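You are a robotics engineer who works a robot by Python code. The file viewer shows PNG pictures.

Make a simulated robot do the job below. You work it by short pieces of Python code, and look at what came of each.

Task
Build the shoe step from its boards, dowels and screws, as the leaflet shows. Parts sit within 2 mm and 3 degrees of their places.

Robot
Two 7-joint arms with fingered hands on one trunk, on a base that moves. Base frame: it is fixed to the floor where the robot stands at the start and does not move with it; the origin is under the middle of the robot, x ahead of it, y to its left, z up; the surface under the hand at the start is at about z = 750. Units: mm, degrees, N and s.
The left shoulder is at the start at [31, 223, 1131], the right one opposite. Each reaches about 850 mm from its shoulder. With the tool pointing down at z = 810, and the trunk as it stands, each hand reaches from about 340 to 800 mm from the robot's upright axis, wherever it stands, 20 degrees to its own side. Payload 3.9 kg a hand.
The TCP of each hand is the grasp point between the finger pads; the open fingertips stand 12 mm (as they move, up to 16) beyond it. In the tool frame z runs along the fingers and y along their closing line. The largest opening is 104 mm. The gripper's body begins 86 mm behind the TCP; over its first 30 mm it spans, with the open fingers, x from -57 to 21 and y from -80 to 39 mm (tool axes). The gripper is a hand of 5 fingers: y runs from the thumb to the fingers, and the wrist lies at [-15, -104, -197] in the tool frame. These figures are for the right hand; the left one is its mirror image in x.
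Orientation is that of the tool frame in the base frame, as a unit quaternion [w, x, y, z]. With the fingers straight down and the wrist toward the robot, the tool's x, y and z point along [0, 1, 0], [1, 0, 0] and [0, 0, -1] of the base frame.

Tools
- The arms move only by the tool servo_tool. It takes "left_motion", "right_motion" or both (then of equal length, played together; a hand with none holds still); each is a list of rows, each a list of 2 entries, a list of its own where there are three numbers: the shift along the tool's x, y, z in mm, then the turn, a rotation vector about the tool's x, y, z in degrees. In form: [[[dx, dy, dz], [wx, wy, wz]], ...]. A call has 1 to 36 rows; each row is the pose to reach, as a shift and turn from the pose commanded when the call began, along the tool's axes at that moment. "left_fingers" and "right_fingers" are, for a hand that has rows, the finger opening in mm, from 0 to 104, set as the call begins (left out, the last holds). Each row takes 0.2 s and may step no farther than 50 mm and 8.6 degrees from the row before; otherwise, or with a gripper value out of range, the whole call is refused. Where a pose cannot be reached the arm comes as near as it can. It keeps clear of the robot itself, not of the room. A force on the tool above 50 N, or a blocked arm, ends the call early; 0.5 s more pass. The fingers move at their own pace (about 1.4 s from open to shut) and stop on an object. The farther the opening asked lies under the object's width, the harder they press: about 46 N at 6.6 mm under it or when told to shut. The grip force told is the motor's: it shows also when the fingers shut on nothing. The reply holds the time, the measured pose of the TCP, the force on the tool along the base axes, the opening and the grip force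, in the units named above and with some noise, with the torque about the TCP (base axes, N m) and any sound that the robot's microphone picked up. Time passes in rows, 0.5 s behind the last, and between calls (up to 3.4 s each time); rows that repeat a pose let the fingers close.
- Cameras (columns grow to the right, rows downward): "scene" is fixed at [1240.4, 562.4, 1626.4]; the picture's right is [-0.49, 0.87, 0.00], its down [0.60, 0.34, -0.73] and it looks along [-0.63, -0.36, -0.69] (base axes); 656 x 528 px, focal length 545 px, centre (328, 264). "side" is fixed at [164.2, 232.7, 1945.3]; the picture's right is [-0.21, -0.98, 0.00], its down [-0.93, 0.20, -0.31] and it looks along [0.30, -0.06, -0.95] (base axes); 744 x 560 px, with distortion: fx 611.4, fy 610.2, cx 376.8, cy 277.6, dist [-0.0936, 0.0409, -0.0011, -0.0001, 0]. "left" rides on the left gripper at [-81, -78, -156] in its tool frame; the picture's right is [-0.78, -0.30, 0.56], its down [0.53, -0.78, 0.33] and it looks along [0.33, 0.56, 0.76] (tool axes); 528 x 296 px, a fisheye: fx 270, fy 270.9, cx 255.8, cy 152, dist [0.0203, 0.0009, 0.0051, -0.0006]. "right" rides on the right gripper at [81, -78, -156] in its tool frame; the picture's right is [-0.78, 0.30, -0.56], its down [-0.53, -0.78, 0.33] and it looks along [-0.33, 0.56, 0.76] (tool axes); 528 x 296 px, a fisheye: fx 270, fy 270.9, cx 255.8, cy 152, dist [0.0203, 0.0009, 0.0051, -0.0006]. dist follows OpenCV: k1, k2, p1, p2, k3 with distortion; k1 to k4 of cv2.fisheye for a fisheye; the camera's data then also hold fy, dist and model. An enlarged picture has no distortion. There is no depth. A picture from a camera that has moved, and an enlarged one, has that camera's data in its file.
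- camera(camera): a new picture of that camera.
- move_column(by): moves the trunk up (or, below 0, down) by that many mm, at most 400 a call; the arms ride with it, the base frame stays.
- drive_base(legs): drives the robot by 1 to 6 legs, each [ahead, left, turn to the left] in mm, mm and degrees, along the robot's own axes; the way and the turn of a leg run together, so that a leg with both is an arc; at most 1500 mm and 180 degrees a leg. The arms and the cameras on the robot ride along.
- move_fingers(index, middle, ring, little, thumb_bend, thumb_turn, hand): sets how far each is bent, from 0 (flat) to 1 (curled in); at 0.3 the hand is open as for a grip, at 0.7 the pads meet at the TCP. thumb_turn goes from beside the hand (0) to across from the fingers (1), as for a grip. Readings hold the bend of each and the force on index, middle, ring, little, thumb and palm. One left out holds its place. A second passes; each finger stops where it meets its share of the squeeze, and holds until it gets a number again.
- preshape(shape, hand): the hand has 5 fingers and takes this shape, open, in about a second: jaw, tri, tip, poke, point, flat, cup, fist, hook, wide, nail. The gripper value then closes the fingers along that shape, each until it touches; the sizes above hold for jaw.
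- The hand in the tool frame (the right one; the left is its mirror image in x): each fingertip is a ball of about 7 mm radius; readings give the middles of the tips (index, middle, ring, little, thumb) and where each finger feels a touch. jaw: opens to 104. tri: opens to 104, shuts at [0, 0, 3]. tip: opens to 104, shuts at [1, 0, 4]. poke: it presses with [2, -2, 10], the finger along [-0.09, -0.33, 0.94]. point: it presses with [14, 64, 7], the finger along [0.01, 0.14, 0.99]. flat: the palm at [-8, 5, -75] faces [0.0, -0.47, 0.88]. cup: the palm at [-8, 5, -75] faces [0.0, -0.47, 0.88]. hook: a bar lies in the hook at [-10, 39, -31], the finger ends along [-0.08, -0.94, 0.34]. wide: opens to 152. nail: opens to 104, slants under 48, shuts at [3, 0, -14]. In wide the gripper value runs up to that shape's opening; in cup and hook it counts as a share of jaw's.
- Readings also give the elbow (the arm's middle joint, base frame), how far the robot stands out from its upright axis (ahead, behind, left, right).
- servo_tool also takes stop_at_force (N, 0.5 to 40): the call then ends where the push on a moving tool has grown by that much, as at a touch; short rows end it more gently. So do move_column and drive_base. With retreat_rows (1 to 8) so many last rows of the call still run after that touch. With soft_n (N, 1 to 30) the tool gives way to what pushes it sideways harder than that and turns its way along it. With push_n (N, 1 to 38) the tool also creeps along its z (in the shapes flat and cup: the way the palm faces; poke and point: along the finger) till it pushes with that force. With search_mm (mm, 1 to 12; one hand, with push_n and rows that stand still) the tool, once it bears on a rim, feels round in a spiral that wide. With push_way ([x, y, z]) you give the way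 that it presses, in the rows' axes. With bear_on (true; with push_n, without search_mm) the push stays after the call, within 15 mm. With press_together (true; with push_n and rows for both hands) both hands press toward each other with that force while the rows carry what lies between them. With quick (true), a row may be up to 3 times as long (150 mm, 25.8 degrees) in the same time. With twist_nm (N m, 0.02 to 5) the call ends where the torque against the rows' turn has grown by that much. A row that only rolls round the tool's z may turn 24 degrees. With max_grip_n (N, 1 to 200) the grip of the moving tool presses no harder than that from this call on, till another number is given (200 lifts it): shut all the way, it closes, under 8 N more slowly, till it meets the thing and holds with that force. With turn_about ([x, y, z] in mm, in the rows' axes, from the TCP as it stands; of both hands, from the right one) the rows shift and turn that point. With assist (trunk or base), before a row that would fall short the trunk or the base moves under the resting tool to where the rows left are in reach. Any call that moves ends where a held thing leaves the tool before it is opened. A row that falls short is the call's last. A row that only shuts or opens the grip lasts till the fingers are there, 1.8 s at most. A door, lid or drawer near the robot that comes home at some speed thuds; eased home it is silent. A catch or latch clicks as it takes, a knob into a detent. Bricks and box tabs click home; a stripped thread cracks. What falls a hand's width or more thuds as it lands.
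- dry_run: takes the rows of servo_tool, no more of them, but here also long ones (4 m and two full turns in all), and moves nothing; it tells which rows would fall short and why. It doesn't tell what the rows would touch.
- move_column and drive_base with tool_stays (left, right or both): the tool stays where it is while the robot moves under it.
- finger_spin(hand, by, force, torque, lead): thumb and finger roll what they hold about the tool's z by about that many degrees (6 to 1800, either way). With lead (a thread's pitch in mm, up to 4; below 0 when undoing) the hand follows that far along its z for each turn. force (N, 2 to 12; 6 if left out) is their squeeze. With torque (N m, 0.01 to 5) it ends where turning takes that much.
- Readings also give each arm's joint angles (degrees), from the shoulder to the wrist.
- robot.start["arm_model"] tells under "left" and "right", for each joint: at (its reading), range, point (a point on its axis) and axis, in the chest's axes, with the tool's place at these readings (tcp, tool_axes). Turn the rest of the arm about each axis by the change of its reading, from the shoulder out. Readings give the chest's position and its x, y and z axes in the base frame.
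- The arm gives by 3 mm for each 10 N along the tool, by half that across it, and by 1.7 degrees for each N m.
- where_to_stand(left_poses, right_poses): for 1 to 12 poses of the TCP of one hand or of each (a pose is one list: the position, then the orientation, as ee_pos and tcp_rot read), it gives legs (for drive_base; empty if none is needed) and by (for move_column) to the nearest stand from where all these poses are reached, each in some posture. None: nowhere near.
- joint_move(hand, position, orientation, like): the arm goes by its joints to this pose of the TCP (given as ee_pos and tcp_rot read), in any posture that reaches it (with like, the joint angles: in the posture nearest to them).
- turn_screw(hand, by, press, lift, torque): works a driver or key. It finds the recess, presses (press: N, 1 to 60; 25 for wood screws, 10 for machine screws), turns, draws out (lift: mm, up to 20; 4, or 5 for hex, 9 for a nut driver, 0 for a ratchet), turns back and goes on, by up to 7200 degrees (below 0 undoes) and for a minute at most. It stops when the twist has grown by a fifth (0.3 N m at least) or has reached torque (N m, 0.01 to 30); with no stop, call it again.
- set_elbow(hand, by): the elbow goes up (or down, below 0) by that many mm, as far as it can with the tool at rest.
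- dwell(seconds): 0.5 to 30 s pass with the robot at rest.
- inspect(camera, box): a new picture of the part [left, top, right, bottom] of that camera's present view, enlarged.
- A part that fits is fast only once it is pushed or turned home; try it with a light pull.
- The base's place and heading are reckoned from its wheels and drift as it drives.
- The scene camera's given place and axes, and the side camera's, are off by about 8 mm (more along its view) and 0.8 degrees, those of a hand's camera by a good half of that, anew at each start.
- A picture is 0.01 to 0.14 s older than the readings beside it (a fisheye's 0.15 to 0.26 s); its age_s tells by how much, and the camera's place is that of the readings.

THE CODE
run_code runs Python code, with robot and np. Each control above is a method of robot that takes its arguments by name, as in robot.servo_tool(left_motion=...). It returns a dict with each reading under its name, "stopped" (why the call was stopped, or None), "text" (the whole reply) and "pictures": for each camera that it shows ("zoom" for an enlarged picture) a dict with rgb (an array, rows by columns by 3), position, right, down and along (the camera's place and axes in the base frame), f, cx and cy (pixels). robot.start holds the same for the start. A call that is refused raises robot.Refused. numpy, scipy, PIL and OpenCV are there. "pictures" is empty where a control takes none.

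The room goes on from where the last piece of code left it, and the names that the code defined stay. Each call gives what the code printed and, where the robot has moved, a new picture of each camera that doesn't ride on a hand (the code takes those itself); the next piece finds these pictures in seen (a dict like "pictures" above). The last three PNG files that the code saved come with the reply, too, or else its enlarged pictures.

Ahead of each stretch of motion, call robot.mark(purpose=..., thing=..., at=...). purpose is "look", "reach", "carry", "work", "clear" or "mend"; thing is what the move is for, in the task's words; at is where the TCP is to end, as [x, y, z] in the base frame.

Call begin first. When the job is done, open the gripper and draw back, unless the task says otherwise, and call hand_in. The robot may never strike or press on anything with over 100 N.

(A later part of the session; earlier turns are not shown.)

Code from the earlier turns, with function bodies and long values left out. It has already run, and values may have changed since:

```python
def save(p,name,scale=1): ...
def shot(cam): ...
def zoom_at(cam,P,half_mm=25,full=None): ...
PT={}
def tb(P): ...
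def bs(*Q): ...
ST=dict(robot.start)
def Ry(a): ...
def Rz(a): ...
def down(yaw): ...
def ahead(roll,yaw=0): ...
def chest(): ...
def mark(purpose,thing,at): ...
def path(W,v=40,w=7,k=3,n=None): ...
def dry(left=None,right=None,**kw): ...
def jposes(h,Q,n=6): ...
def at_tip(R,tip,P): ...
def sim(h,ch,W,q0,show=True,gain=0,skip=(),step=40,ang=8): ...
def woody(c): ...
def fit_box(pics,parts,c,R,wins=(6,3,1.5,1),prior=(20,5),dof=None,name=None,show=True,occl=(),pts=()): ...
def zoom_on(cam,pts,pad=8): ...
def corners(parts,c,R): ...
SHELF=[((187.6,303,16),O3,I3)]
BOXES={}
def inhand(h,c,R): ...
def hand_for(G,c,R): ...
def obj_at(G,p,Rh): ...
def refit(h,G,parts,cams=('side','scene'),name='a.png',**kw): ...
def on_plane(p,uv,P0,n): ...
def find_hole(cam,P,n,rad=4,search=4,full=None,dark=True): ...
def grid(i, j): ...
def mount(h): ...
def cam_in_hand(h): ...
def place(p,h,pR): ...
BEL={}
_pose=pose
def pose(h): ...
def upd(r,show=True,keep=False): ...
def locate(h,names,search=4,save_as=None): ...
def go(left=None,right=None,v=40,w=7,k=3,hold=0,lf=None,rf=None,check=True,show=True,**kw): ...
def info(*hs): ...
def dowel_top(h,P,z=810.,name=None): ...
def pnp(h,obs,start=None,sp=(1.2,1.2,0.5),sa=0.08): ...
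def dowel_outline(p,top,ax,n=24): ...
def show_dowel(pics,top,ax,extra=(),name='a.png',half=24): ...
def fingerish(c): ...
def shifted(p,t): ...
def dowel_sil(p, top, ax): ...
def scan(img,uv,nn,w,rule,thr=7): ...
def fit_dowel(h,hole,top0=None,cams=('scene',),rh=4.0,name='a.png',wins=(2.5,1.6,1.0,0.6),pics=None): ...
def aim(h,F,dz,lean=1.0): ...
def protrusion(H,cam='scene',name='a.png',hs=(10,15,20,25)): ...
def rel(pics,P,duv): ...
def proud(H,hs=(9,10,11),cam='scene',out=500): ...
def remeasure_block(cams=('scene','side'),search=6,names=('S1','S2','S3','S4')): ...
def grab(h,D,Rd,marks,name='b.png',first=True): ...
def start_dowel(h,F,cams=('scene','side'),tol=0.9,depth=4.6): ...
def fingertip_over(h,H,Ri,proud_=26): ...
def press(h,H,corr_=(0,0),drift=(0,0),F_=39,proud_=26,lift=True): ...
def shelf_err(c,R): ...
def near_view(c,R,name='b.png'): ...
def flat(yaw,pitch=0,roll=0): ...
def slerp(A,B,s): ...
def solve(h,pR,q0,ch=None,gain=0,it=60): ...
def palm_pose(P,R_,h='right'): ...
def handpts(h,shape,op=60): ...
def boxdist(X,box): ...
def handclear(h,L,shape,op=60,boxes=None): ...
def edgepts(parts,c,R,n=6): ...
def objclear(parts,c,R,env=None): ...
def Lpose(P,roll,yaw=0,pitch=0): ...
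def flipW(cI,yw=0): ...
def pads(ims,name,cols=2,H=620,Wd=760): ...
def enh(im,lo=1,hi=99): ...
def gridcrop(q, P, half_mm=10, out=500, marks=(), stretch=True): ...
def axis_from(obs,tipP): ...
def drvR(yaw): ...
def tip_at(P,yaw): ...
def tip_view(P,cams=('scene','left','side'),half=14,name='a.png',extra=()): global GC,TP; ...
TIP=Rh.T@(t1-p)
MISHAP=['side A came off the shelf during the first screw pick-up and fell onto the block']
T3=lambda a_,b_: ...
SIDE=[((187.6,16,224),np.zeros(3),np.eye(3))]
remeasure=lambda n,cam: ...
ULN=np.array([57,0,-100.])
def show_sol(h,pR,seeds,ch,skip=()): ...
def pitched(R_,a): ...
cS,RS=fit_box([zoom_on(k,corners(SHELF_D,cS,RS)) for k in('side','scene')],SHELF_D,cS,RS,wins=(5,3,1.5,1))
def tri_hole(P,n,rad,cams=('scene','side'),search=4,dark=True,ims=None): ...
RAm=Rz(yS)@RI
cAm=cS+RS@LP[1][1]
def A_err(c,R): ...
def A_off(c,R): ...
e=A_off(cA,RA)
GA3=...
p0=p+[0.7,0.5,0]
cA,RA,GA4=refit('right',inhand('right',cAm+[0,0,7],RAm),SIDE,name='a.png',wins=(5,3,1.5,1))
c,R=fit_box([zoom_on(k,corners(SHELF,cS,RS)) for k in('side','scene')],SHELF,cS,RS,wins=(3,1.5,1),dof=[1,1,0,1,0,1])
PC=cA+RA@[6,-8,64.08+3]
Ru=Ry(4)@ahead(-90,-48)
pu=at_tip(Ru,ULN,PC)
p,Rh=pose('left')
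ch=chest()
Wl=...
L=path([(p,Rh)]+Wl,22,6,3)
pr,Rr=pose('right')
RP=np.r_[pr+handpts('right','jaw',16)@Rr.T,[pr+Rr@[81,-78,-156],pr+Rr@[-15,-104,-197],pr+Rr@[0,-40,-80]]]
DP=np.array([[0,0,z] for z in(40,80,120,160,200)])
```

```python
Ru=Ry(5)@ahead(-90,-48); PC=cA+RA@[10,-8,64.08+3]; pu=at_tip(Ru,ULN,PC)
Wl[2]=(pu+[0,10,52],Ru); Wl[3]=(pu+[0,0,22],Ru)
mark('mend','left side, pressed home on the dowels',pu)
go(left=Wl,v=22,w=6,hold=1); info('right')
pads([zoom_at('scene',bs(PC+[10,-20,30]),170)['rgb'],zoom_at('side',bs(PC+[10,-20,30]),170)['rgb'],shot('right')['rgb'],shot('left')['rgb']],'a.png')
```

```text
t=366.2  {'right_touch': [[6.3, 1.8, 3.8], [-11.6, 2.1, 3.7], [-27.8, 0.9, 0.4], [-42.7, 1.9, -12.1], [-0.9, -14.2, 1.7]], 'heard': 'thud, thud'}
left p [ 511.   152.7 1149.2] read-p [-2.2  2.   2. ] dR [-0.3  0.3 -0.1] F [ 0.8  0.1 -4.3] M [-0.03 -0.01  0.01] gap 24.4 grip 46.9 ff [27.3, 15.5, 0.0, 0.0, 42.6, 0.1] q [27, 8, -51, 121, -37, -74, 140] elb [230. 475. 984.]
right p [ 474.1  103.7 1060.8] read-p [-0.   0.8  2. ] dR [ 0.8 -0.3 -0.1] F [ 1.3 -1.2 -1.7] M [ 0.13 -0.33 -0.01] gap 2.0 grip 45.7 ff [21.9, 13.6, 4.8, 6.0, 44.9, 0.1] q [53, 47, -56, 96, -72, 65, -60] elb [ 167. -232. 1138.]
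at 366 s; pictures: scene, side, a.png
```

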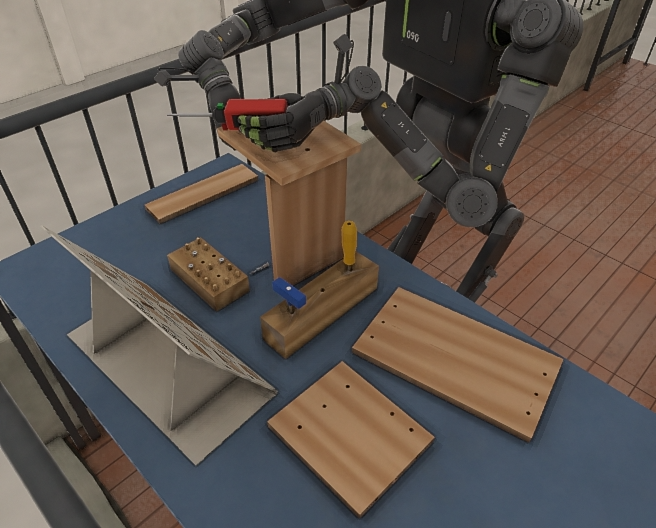

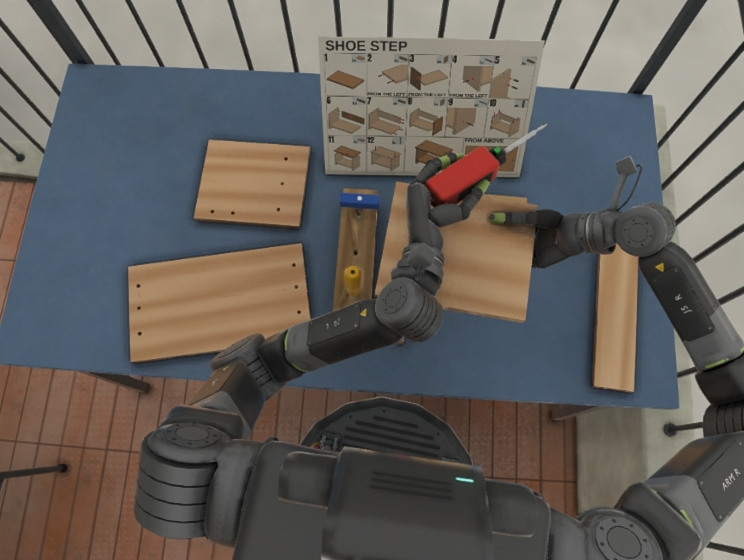

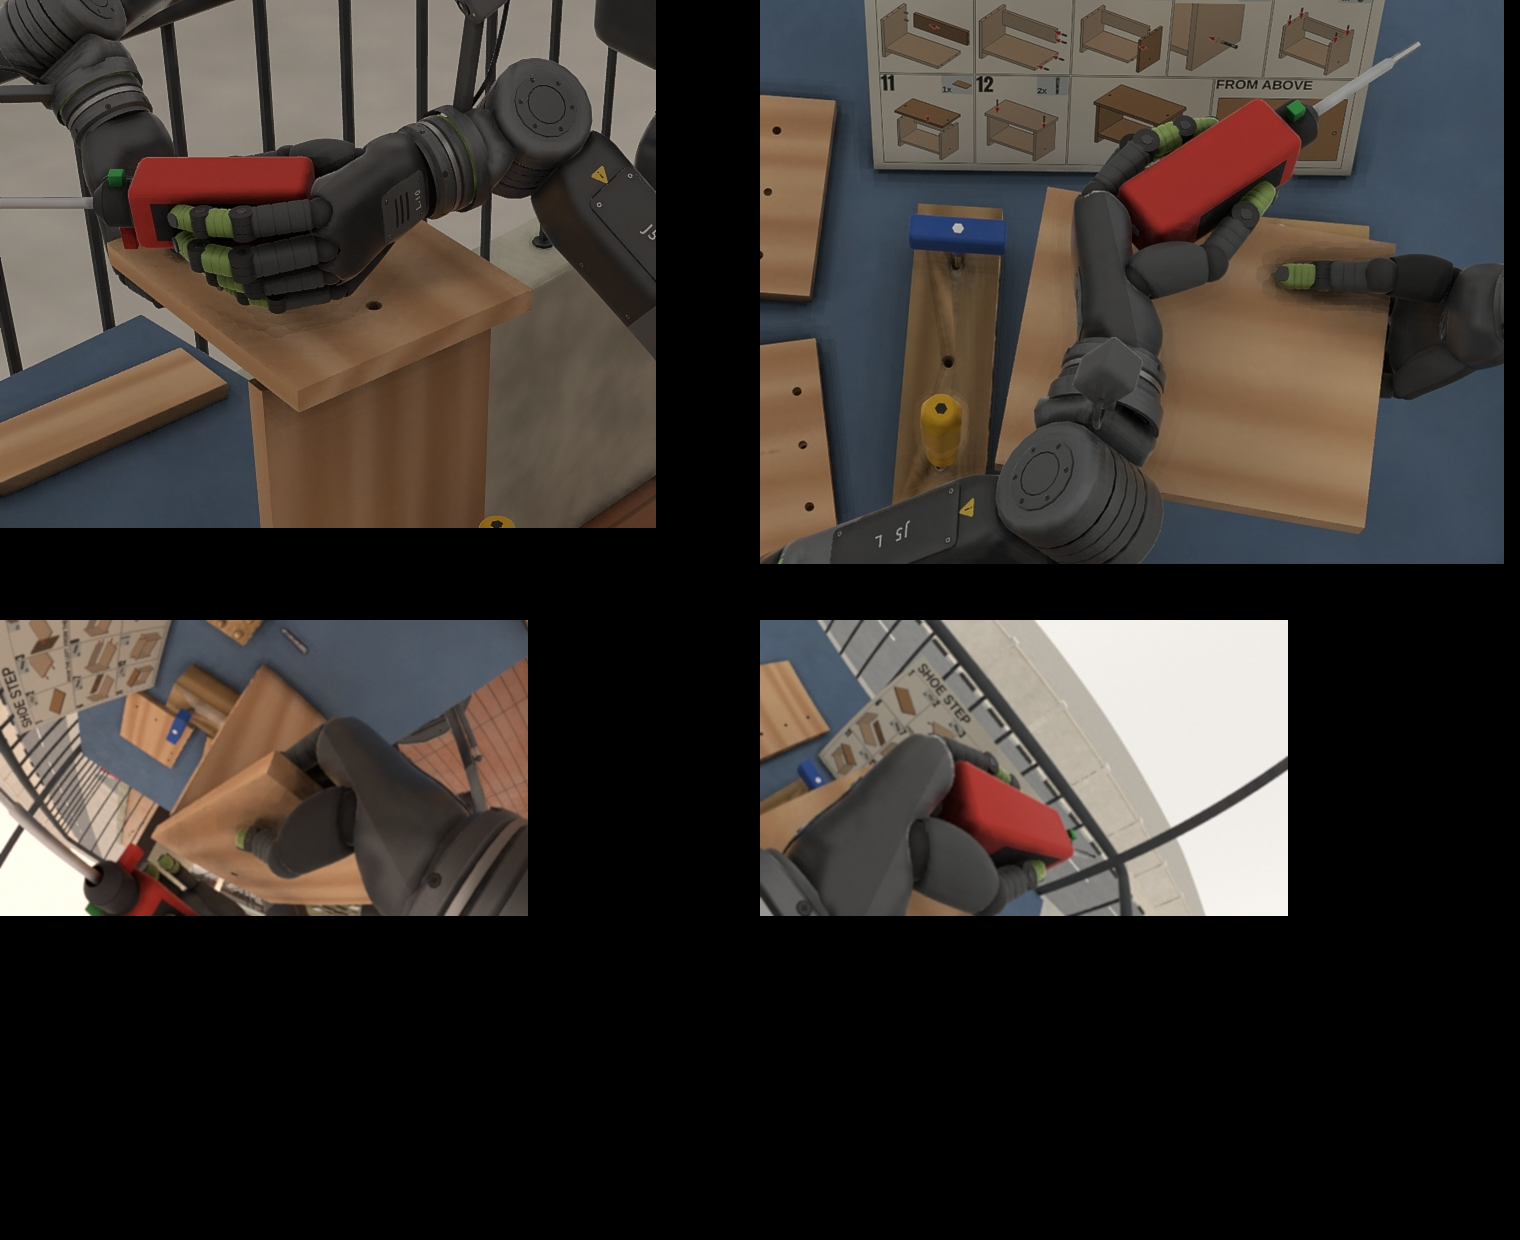

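```python
MISHAP.append('screw fell off the bit when the driver was turned level')
q=zoom_at('scene',bs([520,150,755]),50); save(q,'a.png')
F0=tb(ST['left_wrist_force']); M0=tb(ST['left_moment'])
go(left=[(pu+[0,0,10],Ru),(pu+[0,0,-14],Ru)],v=4,k=1,stop_at_force=7); info('right')
def contact(h,F0,M0,zc):
    p,_=_pose(h); F=tb(ST.get(h+'_mean force',ST[h+'_wrist_force']))-F0 if 0 else tb(ST[h+'_wrist_force'])-F0; M=(tb(ST[h+'_moment'])-M0)*1000; rz=zc-p[2]
    return p+np.array([(rz*F[0]-M[1])/F[2],(M[0]+rz*F[1])/F[2],rz]),F
X,F=contact('left',np.array([0,0,-3.2]),np.array([-0.01,-0.01,0]),1076); print('contact in A axes',RA.T@(X-cA)-[0,0,64.08],F,'ulnar point height',(_pose('left')[0]+_pose('left')[1]@ULN)[2]-1076.3,ST.get('left_touch'))
```

```text
t=368.4 STOPPED: stopped in row 8 (left hand): the force on the tool changed by as much as was asked; the commanded pose now lies on the row's line, as far along as the tool got {'right_touch': [[6.7, 3.0, 3.6], [-10.7, 1.9, 3.5], [-27.3, 0.8, 1.4], [-42.7, 0.0, -11.8], [-1.5, -14.3, 2.0]], 'stopped in row 8 (left hand)': "the force on the tool changed by as much as was asked; the commanded pose now lies on the row's line, as far along as the tool got"}
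left p [ 509.6  151.5 1127.3] read-p [-2.2  2.   2. ] dR [-0.3  0.3 -0.1] F [ 1.7 -0.4  0. ] M [ 0.19  0.01 -0.05] gap 24.4 grip 46.4 ff [26.9, 15.9, 0.0, 4.3, 42.4, 0.1] q [25, 10, -52, 119, -40, -71, 143] elb [217. 480. 981.]
right p [ 474.1  103.7 1060.8] read-p [-1.1 -0.5  1.7] dR [ 1.1 -0.3 -0.1] F [ 0.7  0.3 -4.1] M [ 0.02 -0.33  0.  ] gap 1.8 grip 45.8 ff [22.0, 14.0, 4.9, 6.6, 43.2, 0.1] q [53, 47, -56, 96, -72, 65, -60] elb [ 166. -232. 1138.]
contact in A axes [43.64 -7.74  3.2 ] [ 1.66 -0.37  3.2 ] ulnar point height 2.7974440115385732 [[-7.6, 20.2, 4.0], [12.4, 19.5, 4.4], None, [55.9, 27.8, -45.2], [-1.2, -22.4, 3.1]]
at 368 s; pictures: scene, side, a.png
```

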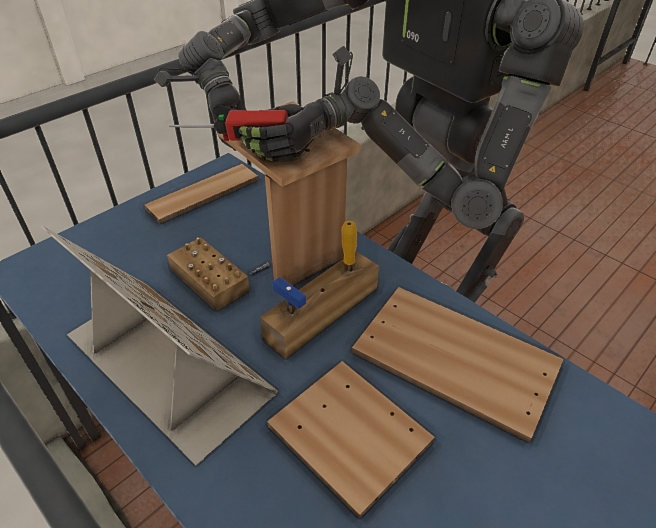

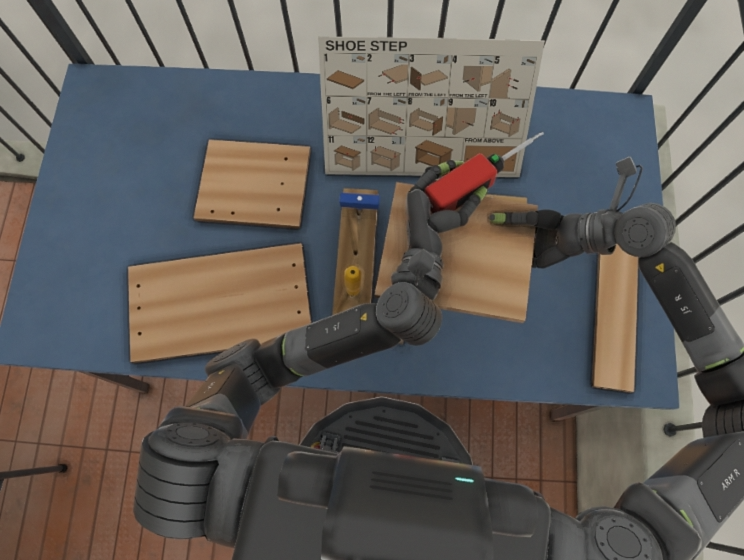

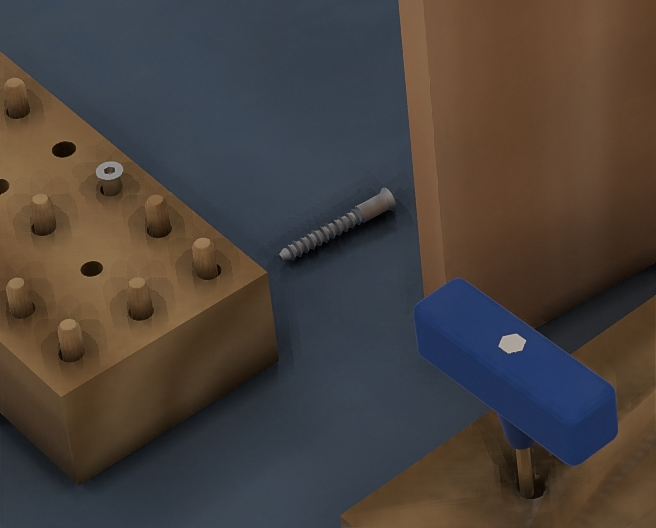

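```python
BEL.clear(); pl,Rl=pose('left'); pr,Rr=pose('right'); K=pl+Rl@[56,28,-45]
Rl2=Ry(-3)@Rl; pl2=K-Rl2@[56,28,-45]
go(left=[(pl2+[0,0,-4],Rl2),(pl2+[0,0,-16],Rl2)],right=[(pr+[0,0,-2],Rr),(pr+[0,0,-5.5],Rr)],v=2.5,w=1.5,k=1,hold=2)
X,F=contact('left',np.array([0,0,-3.2]),np.array([-0.01,-0.01,0]),1073); print('contact in A axes',RA.T@(X-cA)-[0,0,64.08],F)
cA,RA=fit_box([zoom_on(k,corners(SIDE,cA,RA)) for k in('side','scene')],SIDE,cA+[0,0,-3],RA,wins=(4,2,1),name='a.png'); A_err(cA,RA)
```

```text
t=370.3  {'left_mean force': [0.95, -2.33, 20.72], 'right_mean force': [2.68, 0.74, -3.26], 'right_touch': [[6.1, 1.8, 4.4], [-10.2, 0.7, 4.7], [-28.1, 0.4, -0.2], [-43.3, 0.3, -11.8], [-0.5, -14.5, 2.6]]}
left p [ 504.6  153.5 1114. ] read-p [ 0.7 -0.2  7.6] dR [ 1.7 -0.  -0.4] F [ 2.7 -2.7 20.3] M [ 1.46  0.65 -0.1 ] gap 24.8 grip 45.8 ff [26.4, 17.1, 0.0, 14.8, 43.4, 8.5] q [24, 11, -54, 118, -43, -68, 144] elb [211. 488. 978.]
right p [ 473.   103.2 1057. ] read-p [ 0.9 -0.9  1. ] dR [-0.1 -0.3 -0.3] F [ 2.5  2.3 -2.9] M [ 0.09 -0.45 -0.03] gap 1.7 grip 45.8 ff [20.4, 13.1, 5.1, 8.9, 44.7, 0.1] q [53, 47, -56, 95, -72, 64, -61] elb [ 166. -228. 1139.]
contact in A axes [42.8  -4.73  1.16] [ 2.72 -2.67 23.5 ]
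fit c [ 421.38  161.48 1064.1 ] axes [[0.9929, -0.1187, -0.0052], [-0.0057, -0.0041, -1.0], [0.1186, 0.9929, -0.0048]] n/med [(122, 0.02), (186, 0.1)]
holes to dowel tops [-0.06  0.46 -7.68] [-0.08  0.37 -8.35] tilt [-0.24  0.33 -0.04]
at 370 s; pictures: scene, side, a.png
```

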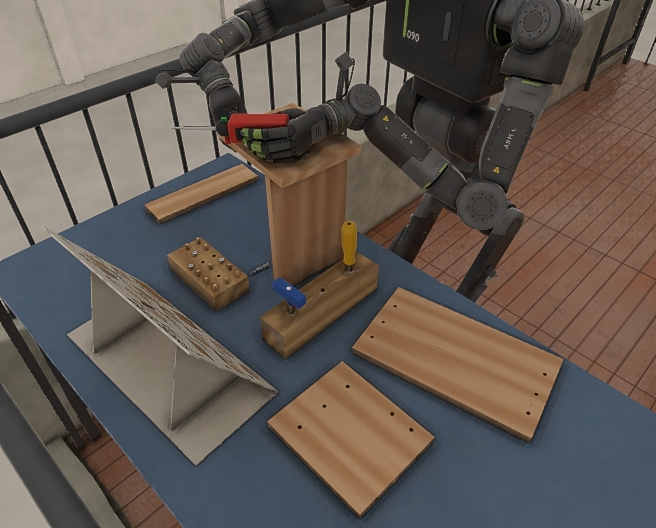

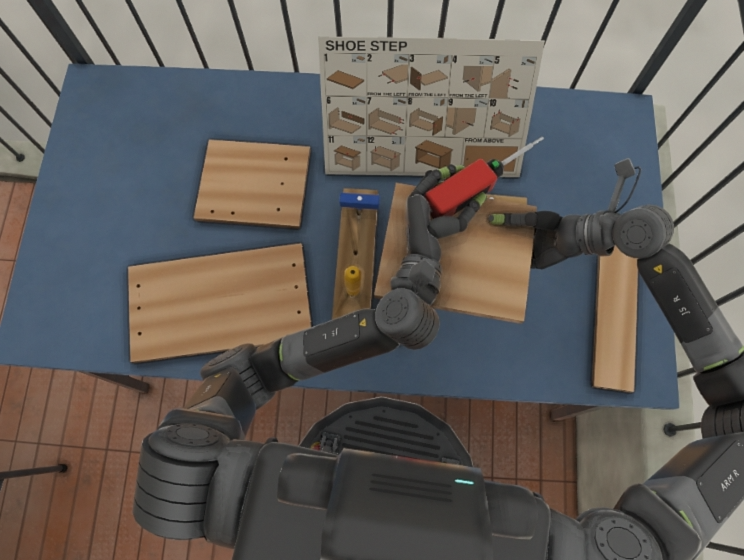

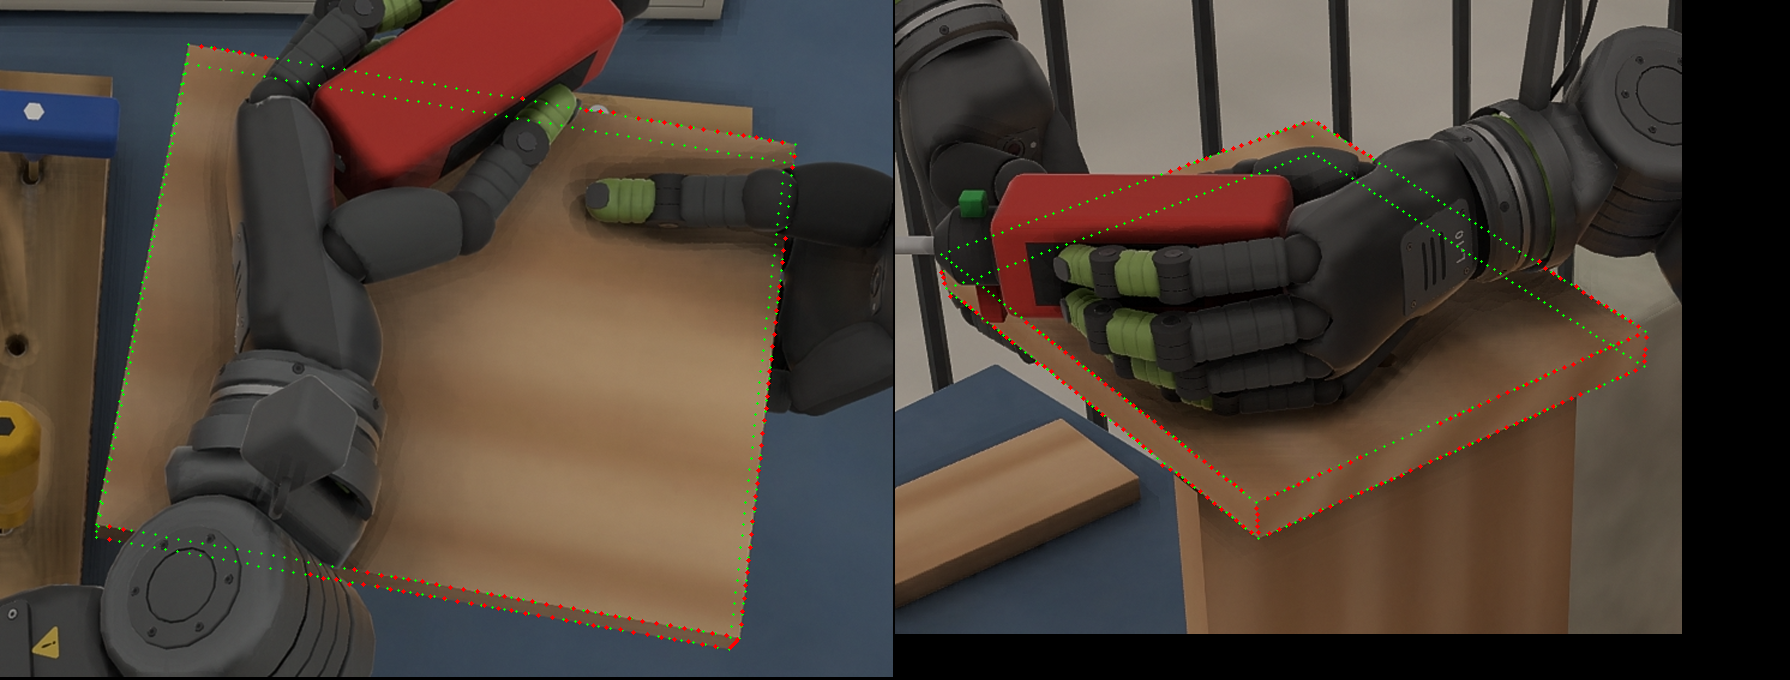

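```python
pl,Rl=pose('left'); pr,Rr=pose('right'); K=pl+Rl@[57,15,-75]
Rl2=Ry(-1.5)@Rl; pl2=K-Rl2@[57,15,-75]
go(left=[(pl2+[0.5,0,-11.5],Rl2)],right=[(pr+[1,0.5,-3.8],Rr)],v=2.5,w=1.5,k=1,hold=3)
X,F=contact('left',np.array([0,0,-3.2]),np.array([-0.01,-0.01,0]),1070); print('contact in A axes',RA.T@(X-cA)-[0,0,64.08],F)
cA,RA=fit_box([zoom_on(k,corners(SIDE,cA,RA)) for k in('side','scene')],SIDE,cA+[0,0,-2],RA,wins=(4,2,1)); A_err(cA,RA)
pads([zoom_at(k,bs(cS+RS@[93.8,-151.5,0]),25)['rgb'] for k in('scene','right')],'a.png')
```

```text
t=372.0  {'left_mean force': [3.28, -3.78, 35.14], 'right_mean force': [-0.53, 0.88, 1.69], 'right_touch': [[5.5, 1.5, 2.6], [-11.2, 0.0, 3.6], [-28.2, -0.5, 0.4], [-42.3, -0.7, -11.7], [-1.5, -14.3, 2.2]]}
left p [ 503.6  153.5 1103.5] read-p [-2.5 -3.  15.1] dR [ 3.4  0.3 -0.8] F [ 4.2 -2.6 34.7] M [ 2.55  1.08 -0.19] gap 24.8 grip 46.2 ff [26.4, 17.0, 0.0, 20.5, 43.4, 17.9] q [23, 11, -54, 117, -44, -67, 143] elb [211. 487. 978.]
right p [ 474.   103.7 1053.2] read-p [-1.5  0.9  1.5] dR [-0.1 -0.3 -0.1] F [-1.9  1.5  0.9] M [ 0.13 -0.42 -0.04] gap 1.4 grip 46.0 ff [20.0, 12.6, 4.4, 8.8, 47.8, 0.0] q [53, 46, -56, 95, -72, 64, -61] elb [ 166. -230. 1135.]
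contact in A axes [38.17 -6.4   0.89] [ 4.24 -2.55 37.9 ]
fit c [ 421.27  161.37 1062.04] axes [[0.9929, -0.1191, -0.0021], [-0.0022, -0.0009, -1.0], [0.1191, 0.9929, -0.0011]] n/med [(124, 0.03), (185, 0.09)]
holes to dowel tops [-0.12  0.4  -9.69] [-0.14  0.26 -9.99] tilt [-0.05  0.13 -0.07]
at 372 s; pictures: scene, side, a.png
```

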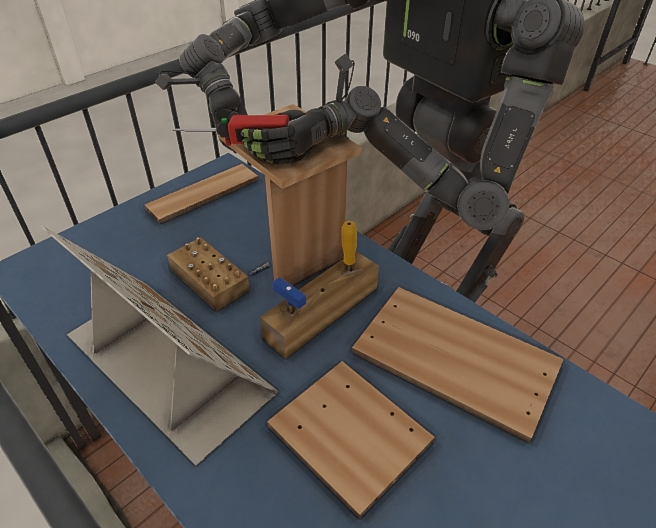

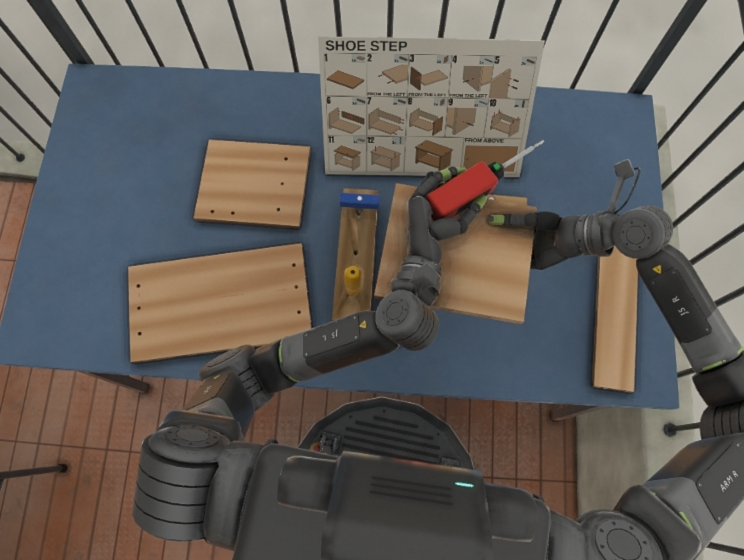

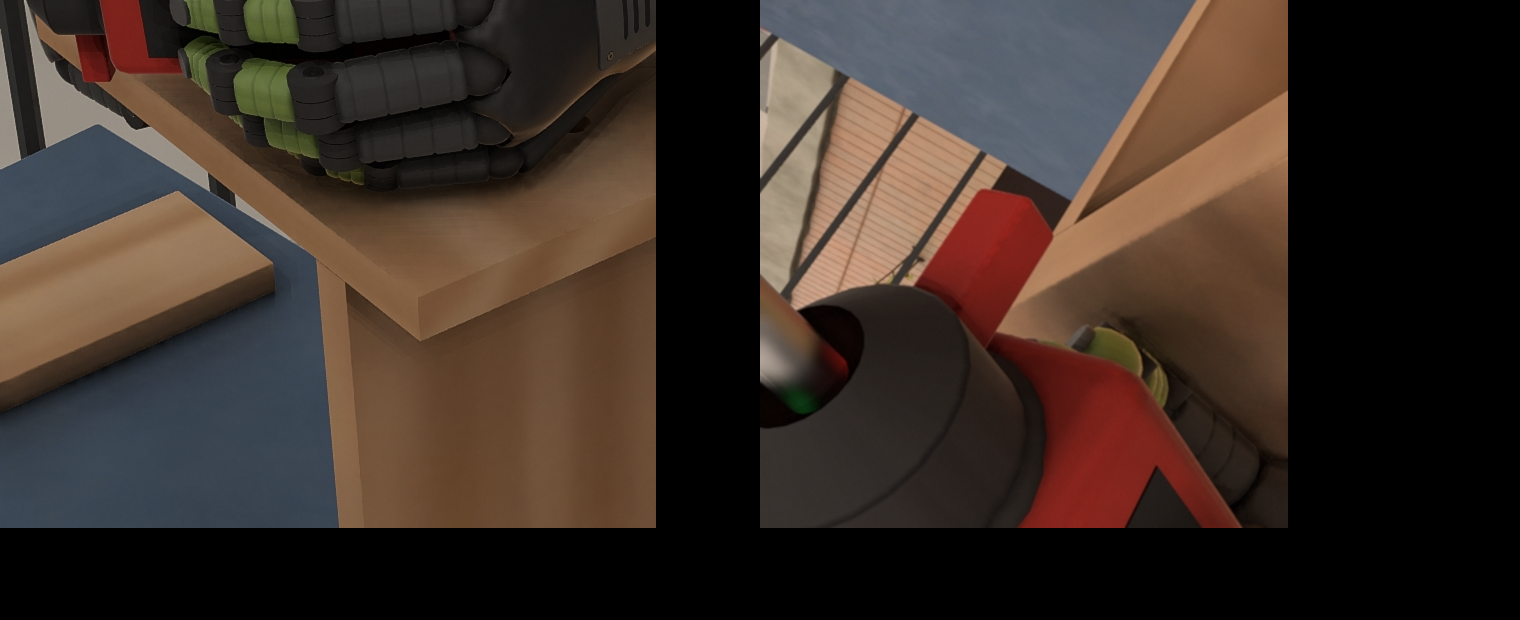

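```python
pl,Rl=_pose('left'); Xf=pl+Rl@[56,28,-45]; Xp=(38.3*X-20.5*Xf)/17.9; print('palm contact in tool',Rl.T@(Xp-pl))
cAm=cA.copy(); BOXES['A']=((187.6,16,224),cA,RA); ch=chest()
UC=np.array([57,14,-68.]); HC=cA+RA@[-66,-8,64.08+4]
Rhold=Rz(-127)@Ry(1.5)@ahead(-90,0); ph=at_tip(Rhold,UC,HC); print(HC,ph,'tip',ph+Rhold@TIP)
def lp(C,yaw,pitch=1.5): R_=Rz(yaw)@Ry(pitch)@ahead(-90,0); return at_tip(R_,UC,C),R_
pb,Rb=pose('left'); C0=pl+Rl@UC
Wl=[lp(C0+[0,0,22],-48),lp([400,275,1105],-58,-3),lp([365,285,1110],-90,-5),lp(HC+[0,20,25],-120),lp(HC+[0,0,8],-127)]
q,log=sim('left',ch,[(pl,Rl)]+Wl+[lp(HC+[0,0,-15],-127)],ST['left_joint angles'],step=25,skip=('A','shelf'))
L=path([(pl,Rl)]+Wl,20,6,3); pr,Rr=pose('right'); RP=np.r_[pr+handpts('right','jaw',16)@Rr.T,[pr+Rr@[81,-78,-156],pr+Rr@[-15,-104,-197],pr+Rr@[0,-40,-80]]]; DP=np.array([[0,0,z] for z in(40,80,120,150)])
print(len(L),[int(np.linalg.norm((a_+np.r_[DP,handpts('left','jaw',42)]@b_.T)[:,None]-RP[None],axis=2).min()) for a_,b_ in L])
print('right')
S3=tb(PT['S3']); HO=cA+RA@[0,-8,64.08]; q0=np.array(ST['right_joint angles'])
Wr=[(pr-Rr[:,2]*80,Rr),(np.array([540,-50,1000.]),slerp(Rr,down(42),0.5)),(np.array([615,-40,900.]),down(42)),(np.array([612,-10,840.]),down(42)),(S3+[0,0,2],down(42)),(S3+[0,0,46],down(42)),(np.array([620,-50,880.]),down(42)),(np.array([580,-50,1130.]),down(55)),(np.array([480,140,1150.]),down(80)),(HO+[0,0,55],down(83)),(HO+[0,0,32],down(83))]
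q,log=sim('right',ch,[(pr,Rr)]+Wr,q0,step=25)
```

```text
palm contact in tool [  57.22    5.98 -105.01]
[ 363.86  236.83 1070.11] [ 310.87  189.77 1125.31] tip [ 218.3    74.29 1120.52]
  [ 502.  154. 1144.] [ 25   9 -52 119 -43 -69 142] err 0.0 elbow [215. 479. 979.] clear (134, 'fore', 'sdrv')
  [ 423.  213. 1165.] [ 15  26 -51 140 -38 -63 144] err 0.0 elbow [174. 576. 982.] clear (147, 'fore', 'sdrv')
  [ 351.  222. 1173.] [ 19  54 -50 141 -30 -22 169] err 22.0 elbow [ 178.  706. 1082.] clear (158, 'wrist', 'sdrv')
  [ 317.  204. 1150.] [ 51  61 -75 132 -15   6 167] err 6.4 elbow [ 241.  717. 1163.] clear (153, 'wrist', 'sdrv')
  [ 311.  190. 1133.] [ 53  56 -79 126 -16  14 167] err 0.0 elbow [ 260.  699. 1154.] clear (129, 'wrist', 'sdrv')
  [ 311.  190. 1110.] [ 48  55 -77 124 -16  15 163] err 0.0 elbow [ 253.  696. 1139.] clear (108, 'wrist', 'sdrv')
20 [60, 70, 83, 93, 94, 93, 92, 89, 90, 100, 116, 131, 139, 148, 157, 156, 151, 141, 133, 127]
right
  [ 465.   24. 1054.] [ 51  53 -52  90 -65  71 -72] err 0.0 elbow [ 133. -254. 1147.] clear (-2, 'hand', 'A')
  [ 540.  -50. 1000.] [  66   35  -57   52  -85   83 -154] err 0.0 elbow [ 234. -188. 1168.] clear (66, 'hand', 'A')
  [615. -40. 900.] [ 102   30 -144   72  -85    6 -169] err 132.5 elbow [ 265. -170. 1314.] clear (49, 'cam', 'A')
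  [612. -10. 840.] [  94   26 -144   65  -88    3 -169] err 166.8 elbow [ 280. -153. 1275.] clear (42, 'cam', 'A')
  [605.  34. 807.] [  89   21 -144   61  -86    2 -169] err 142.0 elbow [ 295. -126. 1250.] clear (21, 'hand', 'block')
  [605.  34. 851.] [  94   22 -144   65  -85    4 -169] err 138.8 elbow [ 291. -134. 1276.] clear (22, 'cam', 'A')
  [620. -50. 880.] [  97   28 -144   69  -89    3 -169] err 151.0 elbow [ 273. -162. 1288.] clear (22, 'cam', 'A')
  [ 580.  -50. 1130.] [ 129   37 -144   98  -87   18 -169] err 174.5 elbow [ 192. -195. 1427.] clear (57, 'wrist', 'A')
  [ 480.  140. 1150.] [ 146   42 -144  113  -88   24 -169] err 285.5 elbow [ 123. -209. 1469.] clear (113, 'hand', 'A')
  [ 429.  225. 1125.] [ 118   40 -111  114  -91   42 -169] err 302.4 elbow [ 208. -205. 1388.] clear (93, 'hand', 'A')
  [ 429.  225. 1102.] [ 115   38 -111  113  -93   41 -169] err 184.9 elbow [ 221. -198. 1379.] clear (70, 'hand', 'A')
at 372 s; pictures: none, as the robot has not moved
```

```python
KF=np.array([56,28,-45.]); HK=cA+RA@[-66,-8,64.08+2]
def lk(C,yaw,pitch=4): R_=Rz(yaw)@Ry(pitch)@ahead(-90,0); return at_tip(R_,KF,C),R_
K0=pl+Rl@KF; print(K0,HK)
Wl=[lk(K0+[0,0,20],-48,1),lk((K0+HK)/2+[0,10,28],-58),lk(HK+[0,0,16],-70),lk(HK+[0,0,7],-70)]
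q,log=sim('left',ch,[(pl,Rl)]+Wl+[lk(HK+[0,0,-15],-70)],ST['left_joint angles'],step=25,skip=('A','shelf'))
L=path([(pl,Rl)]+Wl,20,6,3); print(len(L),[int(np.linalg.norm((a_+np.r_[DP,handpts('left','jaw',42)]@b_.T)[:,None]-RP[None],axis=2).min()) for a_,b_ in L]); print('tip',Wl[-1][0]+Wl[-1][1]@TIP)
print('right')
Wa=[(pr-Rr[:,2]*85,Rr),(pr-Rr[:,2]*110+[30,0,5],Rr)]
qa,log=sim('right',ch,[(pr,Rr)]+Wa,q0,step=25,skip=('A',))
qb,e=solve('right',(np.array([610,-55,905.]),down(42)),[50,25,-40,50,-20,-70,0]); print(qb,e)
qmid,e=solve('right',(np.array([560,-70,1030.]),Rz(25)@Ry(10)@ahead(-100)),[45,45,-50,80,-20,15,-70]); print(qmid,e)
Wb=jposes('right',[qa,qmid,qb],5); print([w[0].round(0).tolist() for w in Wb],handclear('right',Wb,'jaw',40))
q,log=sim('right',ch,[Wa[-1]]+Wb+Wr[3:],qa,step=25)
```

```text
[ 491.88  206.51 1066.38] [ 363.62  234.84 1070.11]
  [ 502.  154. 1142.] [ 24   9 -53 119 -44 -69 143] err 0.0 elbow [213. 480. 978.] clear (135, 'fore', 'sdrv')
  [ 430.  174. 1149.] [ 20  19 -55 136 -35 -70 136] err 0.0 elbow [194. 534. 977.] clear (146, 'fore', 'sdrv')
  [ 354.  179. 1139.] [ 15  29 -62 141 -41 -58 144] err 26.0 elbow [167. 592. 987.] clear (161, 'elbow', 'table')
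  [ 354.  179. 1130.] [ 15  30 -63 141 -41 -59 146] err 20.1 elbow [170. 599. 991.] clear (156, 'hand', 'sdrv')
  [ 354.  179. 1108.] [ 14  32 -64 141 -42 -59 147] err 5.0 elbow [163. 610. 994.] clear (137, 'hand', 'sdrv')
12 [59, 68, 78, 80, 73, 61, 52, 44, 45, 54, 56, 54]
tip [ 400.31   39.21 1118.6 ]
right
  [ 464.   19. 1054.] [ 50  54 -52  89 -64  71 -72] err 0.0 elbow [ 131. -255. 1148.] clear (107, 'elbow', 'handrail')
  [ 491.   -6. 1060.] [ 54  51 -52  80 -64  76 -76] err 0.0 elbow [ 151. -246. 1151.] clear (111, 'elbow', 'handrail')
[ 50.56  17.48 -20.72  50.28  54.25 -71.32 -49.05] 5.581284145335688e-13
[ 68.78  56.64 -88.93  72.56  -9.2   51.57 -15.58] 1.5808120790187171e-13
[[504.0, -1.0, 1064.0], [519.0, -6.0, 1064.0], [535.0, -19.0, 1058.0], [549.0, -41.0, 1046.0], [560.0, -70.0, 1030.0], [673.0, -105.0, 1102.0], [727.0, -165.0, 1115.0], [727.0, -196.0, 1055.0], [685.0, -156.0, 963.0], [610.0, -55.0, 905.0]] [24, 17, 23, 42, 65, 145, 216, 227, 195, 132]
  [ 504.   -1. 1064.] [ 53  50 -51  78 -58  74 -62] err 0.0 elbow [ 151. -244. 1144.] clear (72, 'hand', 'A')
  [ 519.   -6. 1064.] [ 51  50 -52  77 -52  71 -47] err 0.0 elbow [ 149. -243. 1140.] clear (66, 'hand', 'A')
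  [ 535.  -19. 1058.] [ 50  50 -52  75 -46  67 -32] err 0.0 elbow [ 144. -244. 1137.] clear (67, 'hand', 'A')
  [ 549.  -41. 1046.] [ 49  51 -53  74 -41  63 -16] err 0.0 elbow [ 139. -246. 1136.] clear (69, 'hand', 'A')
  [ 560.  -70. 1030.] [ 48  53 -54  73 -36  57   0] err 0.0 elbow [ 131. -250. 1137.] clear (79, 'hand', 'A')
  [ 673. -105. 1102.] [ 51  43 -48  68 -35  30   2] err 0.0 elbow [ 171. -220. 1124.] clear (89, 'hand', 'A')
  [ 727. -165. 1115.] [ 59  40 -57  64 -33   3  17] err 0.0 elbow [ 203. -207. 1145.] clear (124, 'elbow', 'handrail')
  [ 727. -196. 1055.] [ 81  39 -99  59   2 -16  30] err 0.0 elbow [ 237. -204. 1225.] clear (146, 'cam', 'A')
  [ 685. -156.  963.] [  96   28 -139   55   97   -8  -12] err 0.0 elbow [ 276. -159. 1284.] clear (100, 'cam', 'A')
  [610. -55. 905.] [  80   31 -107   50  127  -39  -50] err 0.0 elbow [ 263. -170. 1214.] clear (64, 'cam', 'A')
  [612. -10. 840.] [  73   23 -106   43  128  -34  -52] err 0.0 elbow [ 276. -131. 1173.] clear (45, 'cam', 'A')
  [605.  34. 807.] [  70   19 -108   42  126  -29  -48] err 0.0 elbow [ 282. -107. 1156.] clear (21, 'hand', 'block')
  [605.  34. 851.] [  77   22 -113   52  124  -28  -39] err 0.0 elbow [ 284. -128. 1193.] clear (25, 'cam', 'A')
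  [620. -50. 880.] [  76   27 -104   42  129  -40  -55] err 0.0 elbow [ 273. -148. 1193.] clear (22, 'cam', 'A')
  [ 580.  -50. 1130.] [ 103   38 -105   63  128  -62  -47] err 0.0 elbow [ 235. -203. 1327.] clear (61, 'cam', 'A')
  [ 480.  140. 1150.] [ 108   32 -102   88  128  -58  -41] err 0.0 elbow [ 254. -171. 1354.] clear (113, 'hand', 'A')
  [ 429.  225. 1125.] [ 109   24 -105   98  123  -47  -29] err 0.0 elbow [ 274. -136. 1364.] clear (93, 'hand', 'A')
  [ 429.  225. 1102.] [ 107   24 -107   99  122  -45  -29] err 0.0 elbow [ 277. -136. 1354.] clear (70, 'hand', 'A')
at 372 s; pictures: none, as the robot has not moved
```

```python
for xk,yaw in((-60,-62),(-62,-55),(-58,-70)):
    HK=cA+RA@[xk,-8,64.08+2]; Wl=[lk(K0+[0,0,20],-48,1),lk((K0+HK)/2+[0,10,28],(yaw-48)/2),lk(HK+[0,0,16],yaw),lk(HK+[0,0,7],yaw)]
    q,log=sim('left',ch,[(pl,Rl)]+Wl+[lk(HK+[0,0,-15],yaw)],ST['left_joint angles'],step=25,skip=('A','shelf'),show=False); print(xk,yaw,q.round(0),max(l[6] for l in log))
    BEL['left']=(pl+[2.5,3,-15],Rl); dry(left=Wl+[lk(HK+[0,0,-15],yaw)],v=20); BEL['left']=(pb,Rb)
    a_,b_=Wl[-1]; LPT=np.array([[56,50,-25],[43,24,-12],[10,31,4],[0,21,42],[0,13,60],[0,3,100],[56,39,-60]]); print(((a_+LPT@b_.T-HO)@RA)[:,[0,2]].round(0).tolist())
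qb,e=solve('right',(np.array([610,-55,905.]),down(42)),[55,35,-55,50,-95,58,130]); print(qb,e)
Wb=jposes('right',[qa,qb],10); print([w[0].round(0).tolist() for w in Wb],handclear('right',Wb,'jaw',40))
q,log=sim('right',ch,[Wa[-1]]+Wb+Wr[3:],qa,step=25)
```

```text
-60 -62 [ 11.  25. -63. 139. -46. -65. 142.] 11.547594129165997
dry 13 rows: ['every row is in reach']
[[-31.0, -2.0], [-44.0, -28.0], [-28.0, -39.0], [-14.0, -77.0], [-10.0, -96.0], [4.0, -134.0], [-60.0, 21.0]]
-62 -55 [ 10.  19. -64. 137. -53. -71. 142.] 2.9772432752650005e-12
dry 13 rows: ['every row is in reach']
[[-32.0, 2.0], [-42.0, -26.0], [-25.0, -35.0], [-7.0, -70.0], [-1.0, -89.0], [18.0, -125.0], [-64.0, 20.0]]
-58 -70 [ 13.  31. -61. 141. -38. -58. 144.] 20.8450264793534
dry 13 rows: ['every row is in reach']
[[-29.0, -6.0], [-46.0, -30.0], [-32.0, -43.0], [-23.0, -82.0], [-22.0, -102.0], [-13.0, -142.0], [-55.0, 20.0]]
[ 59.86  28.41 -55.95  50.36 -97.38  57.34 137.1 ] 3.4000134427980326e-13
[[523.0, -15.0, 1042.0], [550.0, -26.0, 1022.0], [571.0, -40.0, 1002.0], [586.0, -53.0, 981.0], [595.0, -64.0, 962.0], [599.0, -71.0, 945.0], [601.0, -73.0, 931.0], [602.0, -71.0, 919.0], [605.0, -65.0, 911.0], [610.0, -55.0, 905.0]] [45, 50, 62, 66, 72, 93, 110, 117, 129, 132]
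  [ 523.  -15. 1042.] [ 56  49 -55  77 -65  73 -56] err 0.0 elbow [ 161. -241. 1153.] clear (82, 'hand', 'A')
  [ 550.  -26. 1022.] [ 58  48 -58  74 -67  70 -35] err 0.0 elbow [ 172. -236. 1155.] clear (79, 'hand', 'A')
  [ 571.  -40. 1002.] [ 60  46 -61  71 -68  67 -14] err 0.0 elbow [ 182. -230. 1158.] clear (75, 'hand', 'A')
  [586. -53. 981.] [ 62  44 -64  68 -70  64   8] err 0.0 elbow [ 192. -223. 1160.] clear (72, 'hand', 'A')
  [595. -64. 962.] [ 63  42 -67  65 -71  61  29] err 0.0 elbow [ 202. -216. 1162.] clear (71, 'hand', 'A')
  [599. -71. 945.] [ 65  40 -70  62 -72  58  50] err 0.0 elbow [ 212. -208. 1164.] clear (72, 'hand', 'A')
  [601. -73. 931.] [ 66  38 -72  59 -74  56  72] err 0.0 elbow [ 222. -200. 1166.] clear (78, 'hand', 'A')
  [602. -71. 919.] [ 67  36 -75  56 -75  53  93] err 0.0 elbow [ 231. -191. 1167.] clear (89, 'hand', 'A')
  [605. -65. 911.] [ 68  34 -78  53 -76  50 115] err 0.0 elbow [ 240. -181. 1169.] clear (98, 'cam', 'A')
  [610. -55. 905.] [ 69  32 -80  50 -78  48 137] err 0.0 elbow [ 249. -171. 1170.] clear (64, 'cam', 'A')
  [612. -10. 840.] [ 64  24 -81  43 -79  42 134] err 0.0 elbow [ 261. -131. 1137.] clear (45, 'cam', 'A')
  [605.  34. 807.] [ 61  20 -83  43 -81  37 138] err 0.0 elbow [ 264. -108. 1121.] clear (21, 'hand', 'block')
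  [605.  34. 851.] [ 66  24 -86  52 -84  39 148] err 0.0 elbow [ 264. -133. 1145.] clear (25, 'cam', 'A')
  [620. -50. 880.] [ 67  27 -79  42 -76  47 131] err 0.0 elbow [ 261. -147. 1158.] clear (22, 'cam', 'A')
  [ 580.  -50. 1130.] [ 89  39 -77  63 -73  72 139] err 0.0 elbow [ 241. -204. 1272.] clear (61, 'cam', 'A')
  [ 480.  140. 1150.] [ 91  31 -77  88 -71  72 148] err 0.0 elbow [ 267. -173. 1277.] clear (113, 'hand', 'A')
  [ 429.  225. 1125.] [ 90  25 -80  98 -77  64 160] err 0.0 elbow [ 287. -142. 1272.] clear (93, 'hand', 'A')
  [ 429.  225. 1102.] [ 88  25 -82  99 -79  62 160] err 0.0 elbow [ 286. -144. 1260.] clear (70, 'hand', 'A')
at 372 s; pictures: scene, side
```

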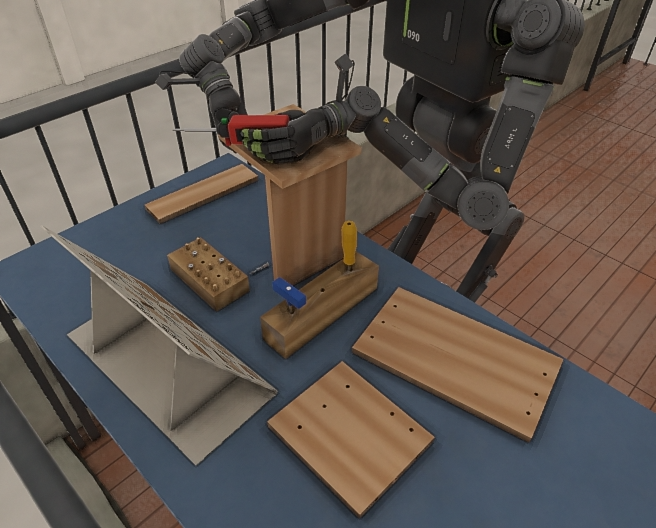

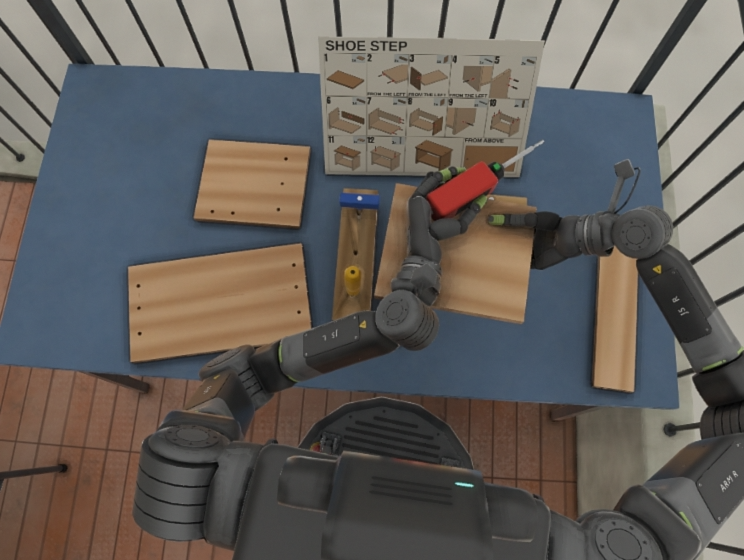

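```python
yaw=-63; HK=cA+RA@[-63,-8,64.08+3]
Wl=[lk(K0+[0,0,18],-48,1),lk((K0+HK)/2+[0,12,28],-56),lk(HK+[0,0,14],yaw),lk(HK+[0,0,4],yaw)]
mark('work','left side, held down on the shelf',Wl[-1][0])
go(left=Wl,v=20,w=6)
go(left=[lk(HK+[0,0,-14],yaw)],v=3,k=1,hold=2); info('right'); print(ST.get('left_touch'))
X,F=contact('left',np.array([0,0,-3.2]),np.array([-0.01,-0.01,0]),1070); print('contact in A axes',RA.T@(X-cA)-[0,0,64.08],F)
cA,RA=fit_box([zoom_on(k,corners(SIDE,cA,RA)) for k in('side','scene')],SIDE,cA,RA,wins=(4,2,1),name='a.png'); A_err(cA,RA)
```

```text
t=375.3  {'right_touch': [[6.2, 2.2, 3.0], [-10.2, 0.8, 2.9], [-28.0, -0.5, 0.3], [-43.3, -0.7, -12.1], [-0.8, -15.8, 2.9]]}
left p [ 363.9  179.3 1126.8] read-p [-0.1  0.3 -3. ] dR [-0.5 -0.1  0.1] F [ 0.2  1.3 -2.8] M [0.05 0.01 0.03] gap 24.8 grip 45.7 ff [26.2, 17.1, 0.1, 0.1, 43.4, 0.0] q [10, 24, -61, 142, -44, -66, 140] elb [146. 571. 969.]
t=377.1  {'left_mean force': [-0.59, -0.07, 22.74], 'right_mean force': [1.24, -0.87, 2.43], 'right_touch': [[5.4, 2.7, 2.9], [-10.2, 0.6, 4.1], [-27.4, -0.1, 0.0], [-42.5, -0.3, -13.4], [-0.3, -14.5, 2.9]]}
left p [ 363.9  179.3 1108.8] read-p [-0.1 -1.5  6.8] dR [ 1.9 -0.9  0. ] F [ 0.7 -0.6 21.8] M [1.69 0.17 0.02] gap 24.8 grip 46.2 ff [26.3, 17.0, 0.0, 19.1, 43.5, 5.7] q [11, 25, -62, 141, -45, -66, 139] elb [148. 575. 972.]
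right p [ 474.   103.7 1053.2] read-p [0.9 0.8 2. ] dR [-0.1 -0.1 -0.1] F [ 1.9 -0.2  3. ] M [ 0.12 -0.41 -0.02] gap 1.5 grip 46.2 ff [18.2, 11.6, 5.2, 8.0, 46.0, 0.0] q [53, 46, -56, 95, -72, 64, -61] elb [ 167. -230. 1137.]
[[-7.6, 20.2, 3.9], [11.0, 20.8, 5.5], None, [52.0, 24.8, -54.8], [-0.2, -21.0, 2.1]]
contact in A axes [-75.67  -7.88  12.88] [ 0.7  -0.64 25.  ]
fit c [ 421.93  160.99 1061.88] axes [[0.994, -0.1094, 0.0019], [0.0016, -0.0031, -1.0], [0.1094, 0.994, -0.0029]] n/med [(133, 0.03), (202, 0.08)]
holes to dowel tops [ -0.11  -0.5  -10.21] [  0.01   0.52 -10.03] tilt [-0.18 -0.09  0.49]
at 377 s; pictures: scene, side, a.png
```

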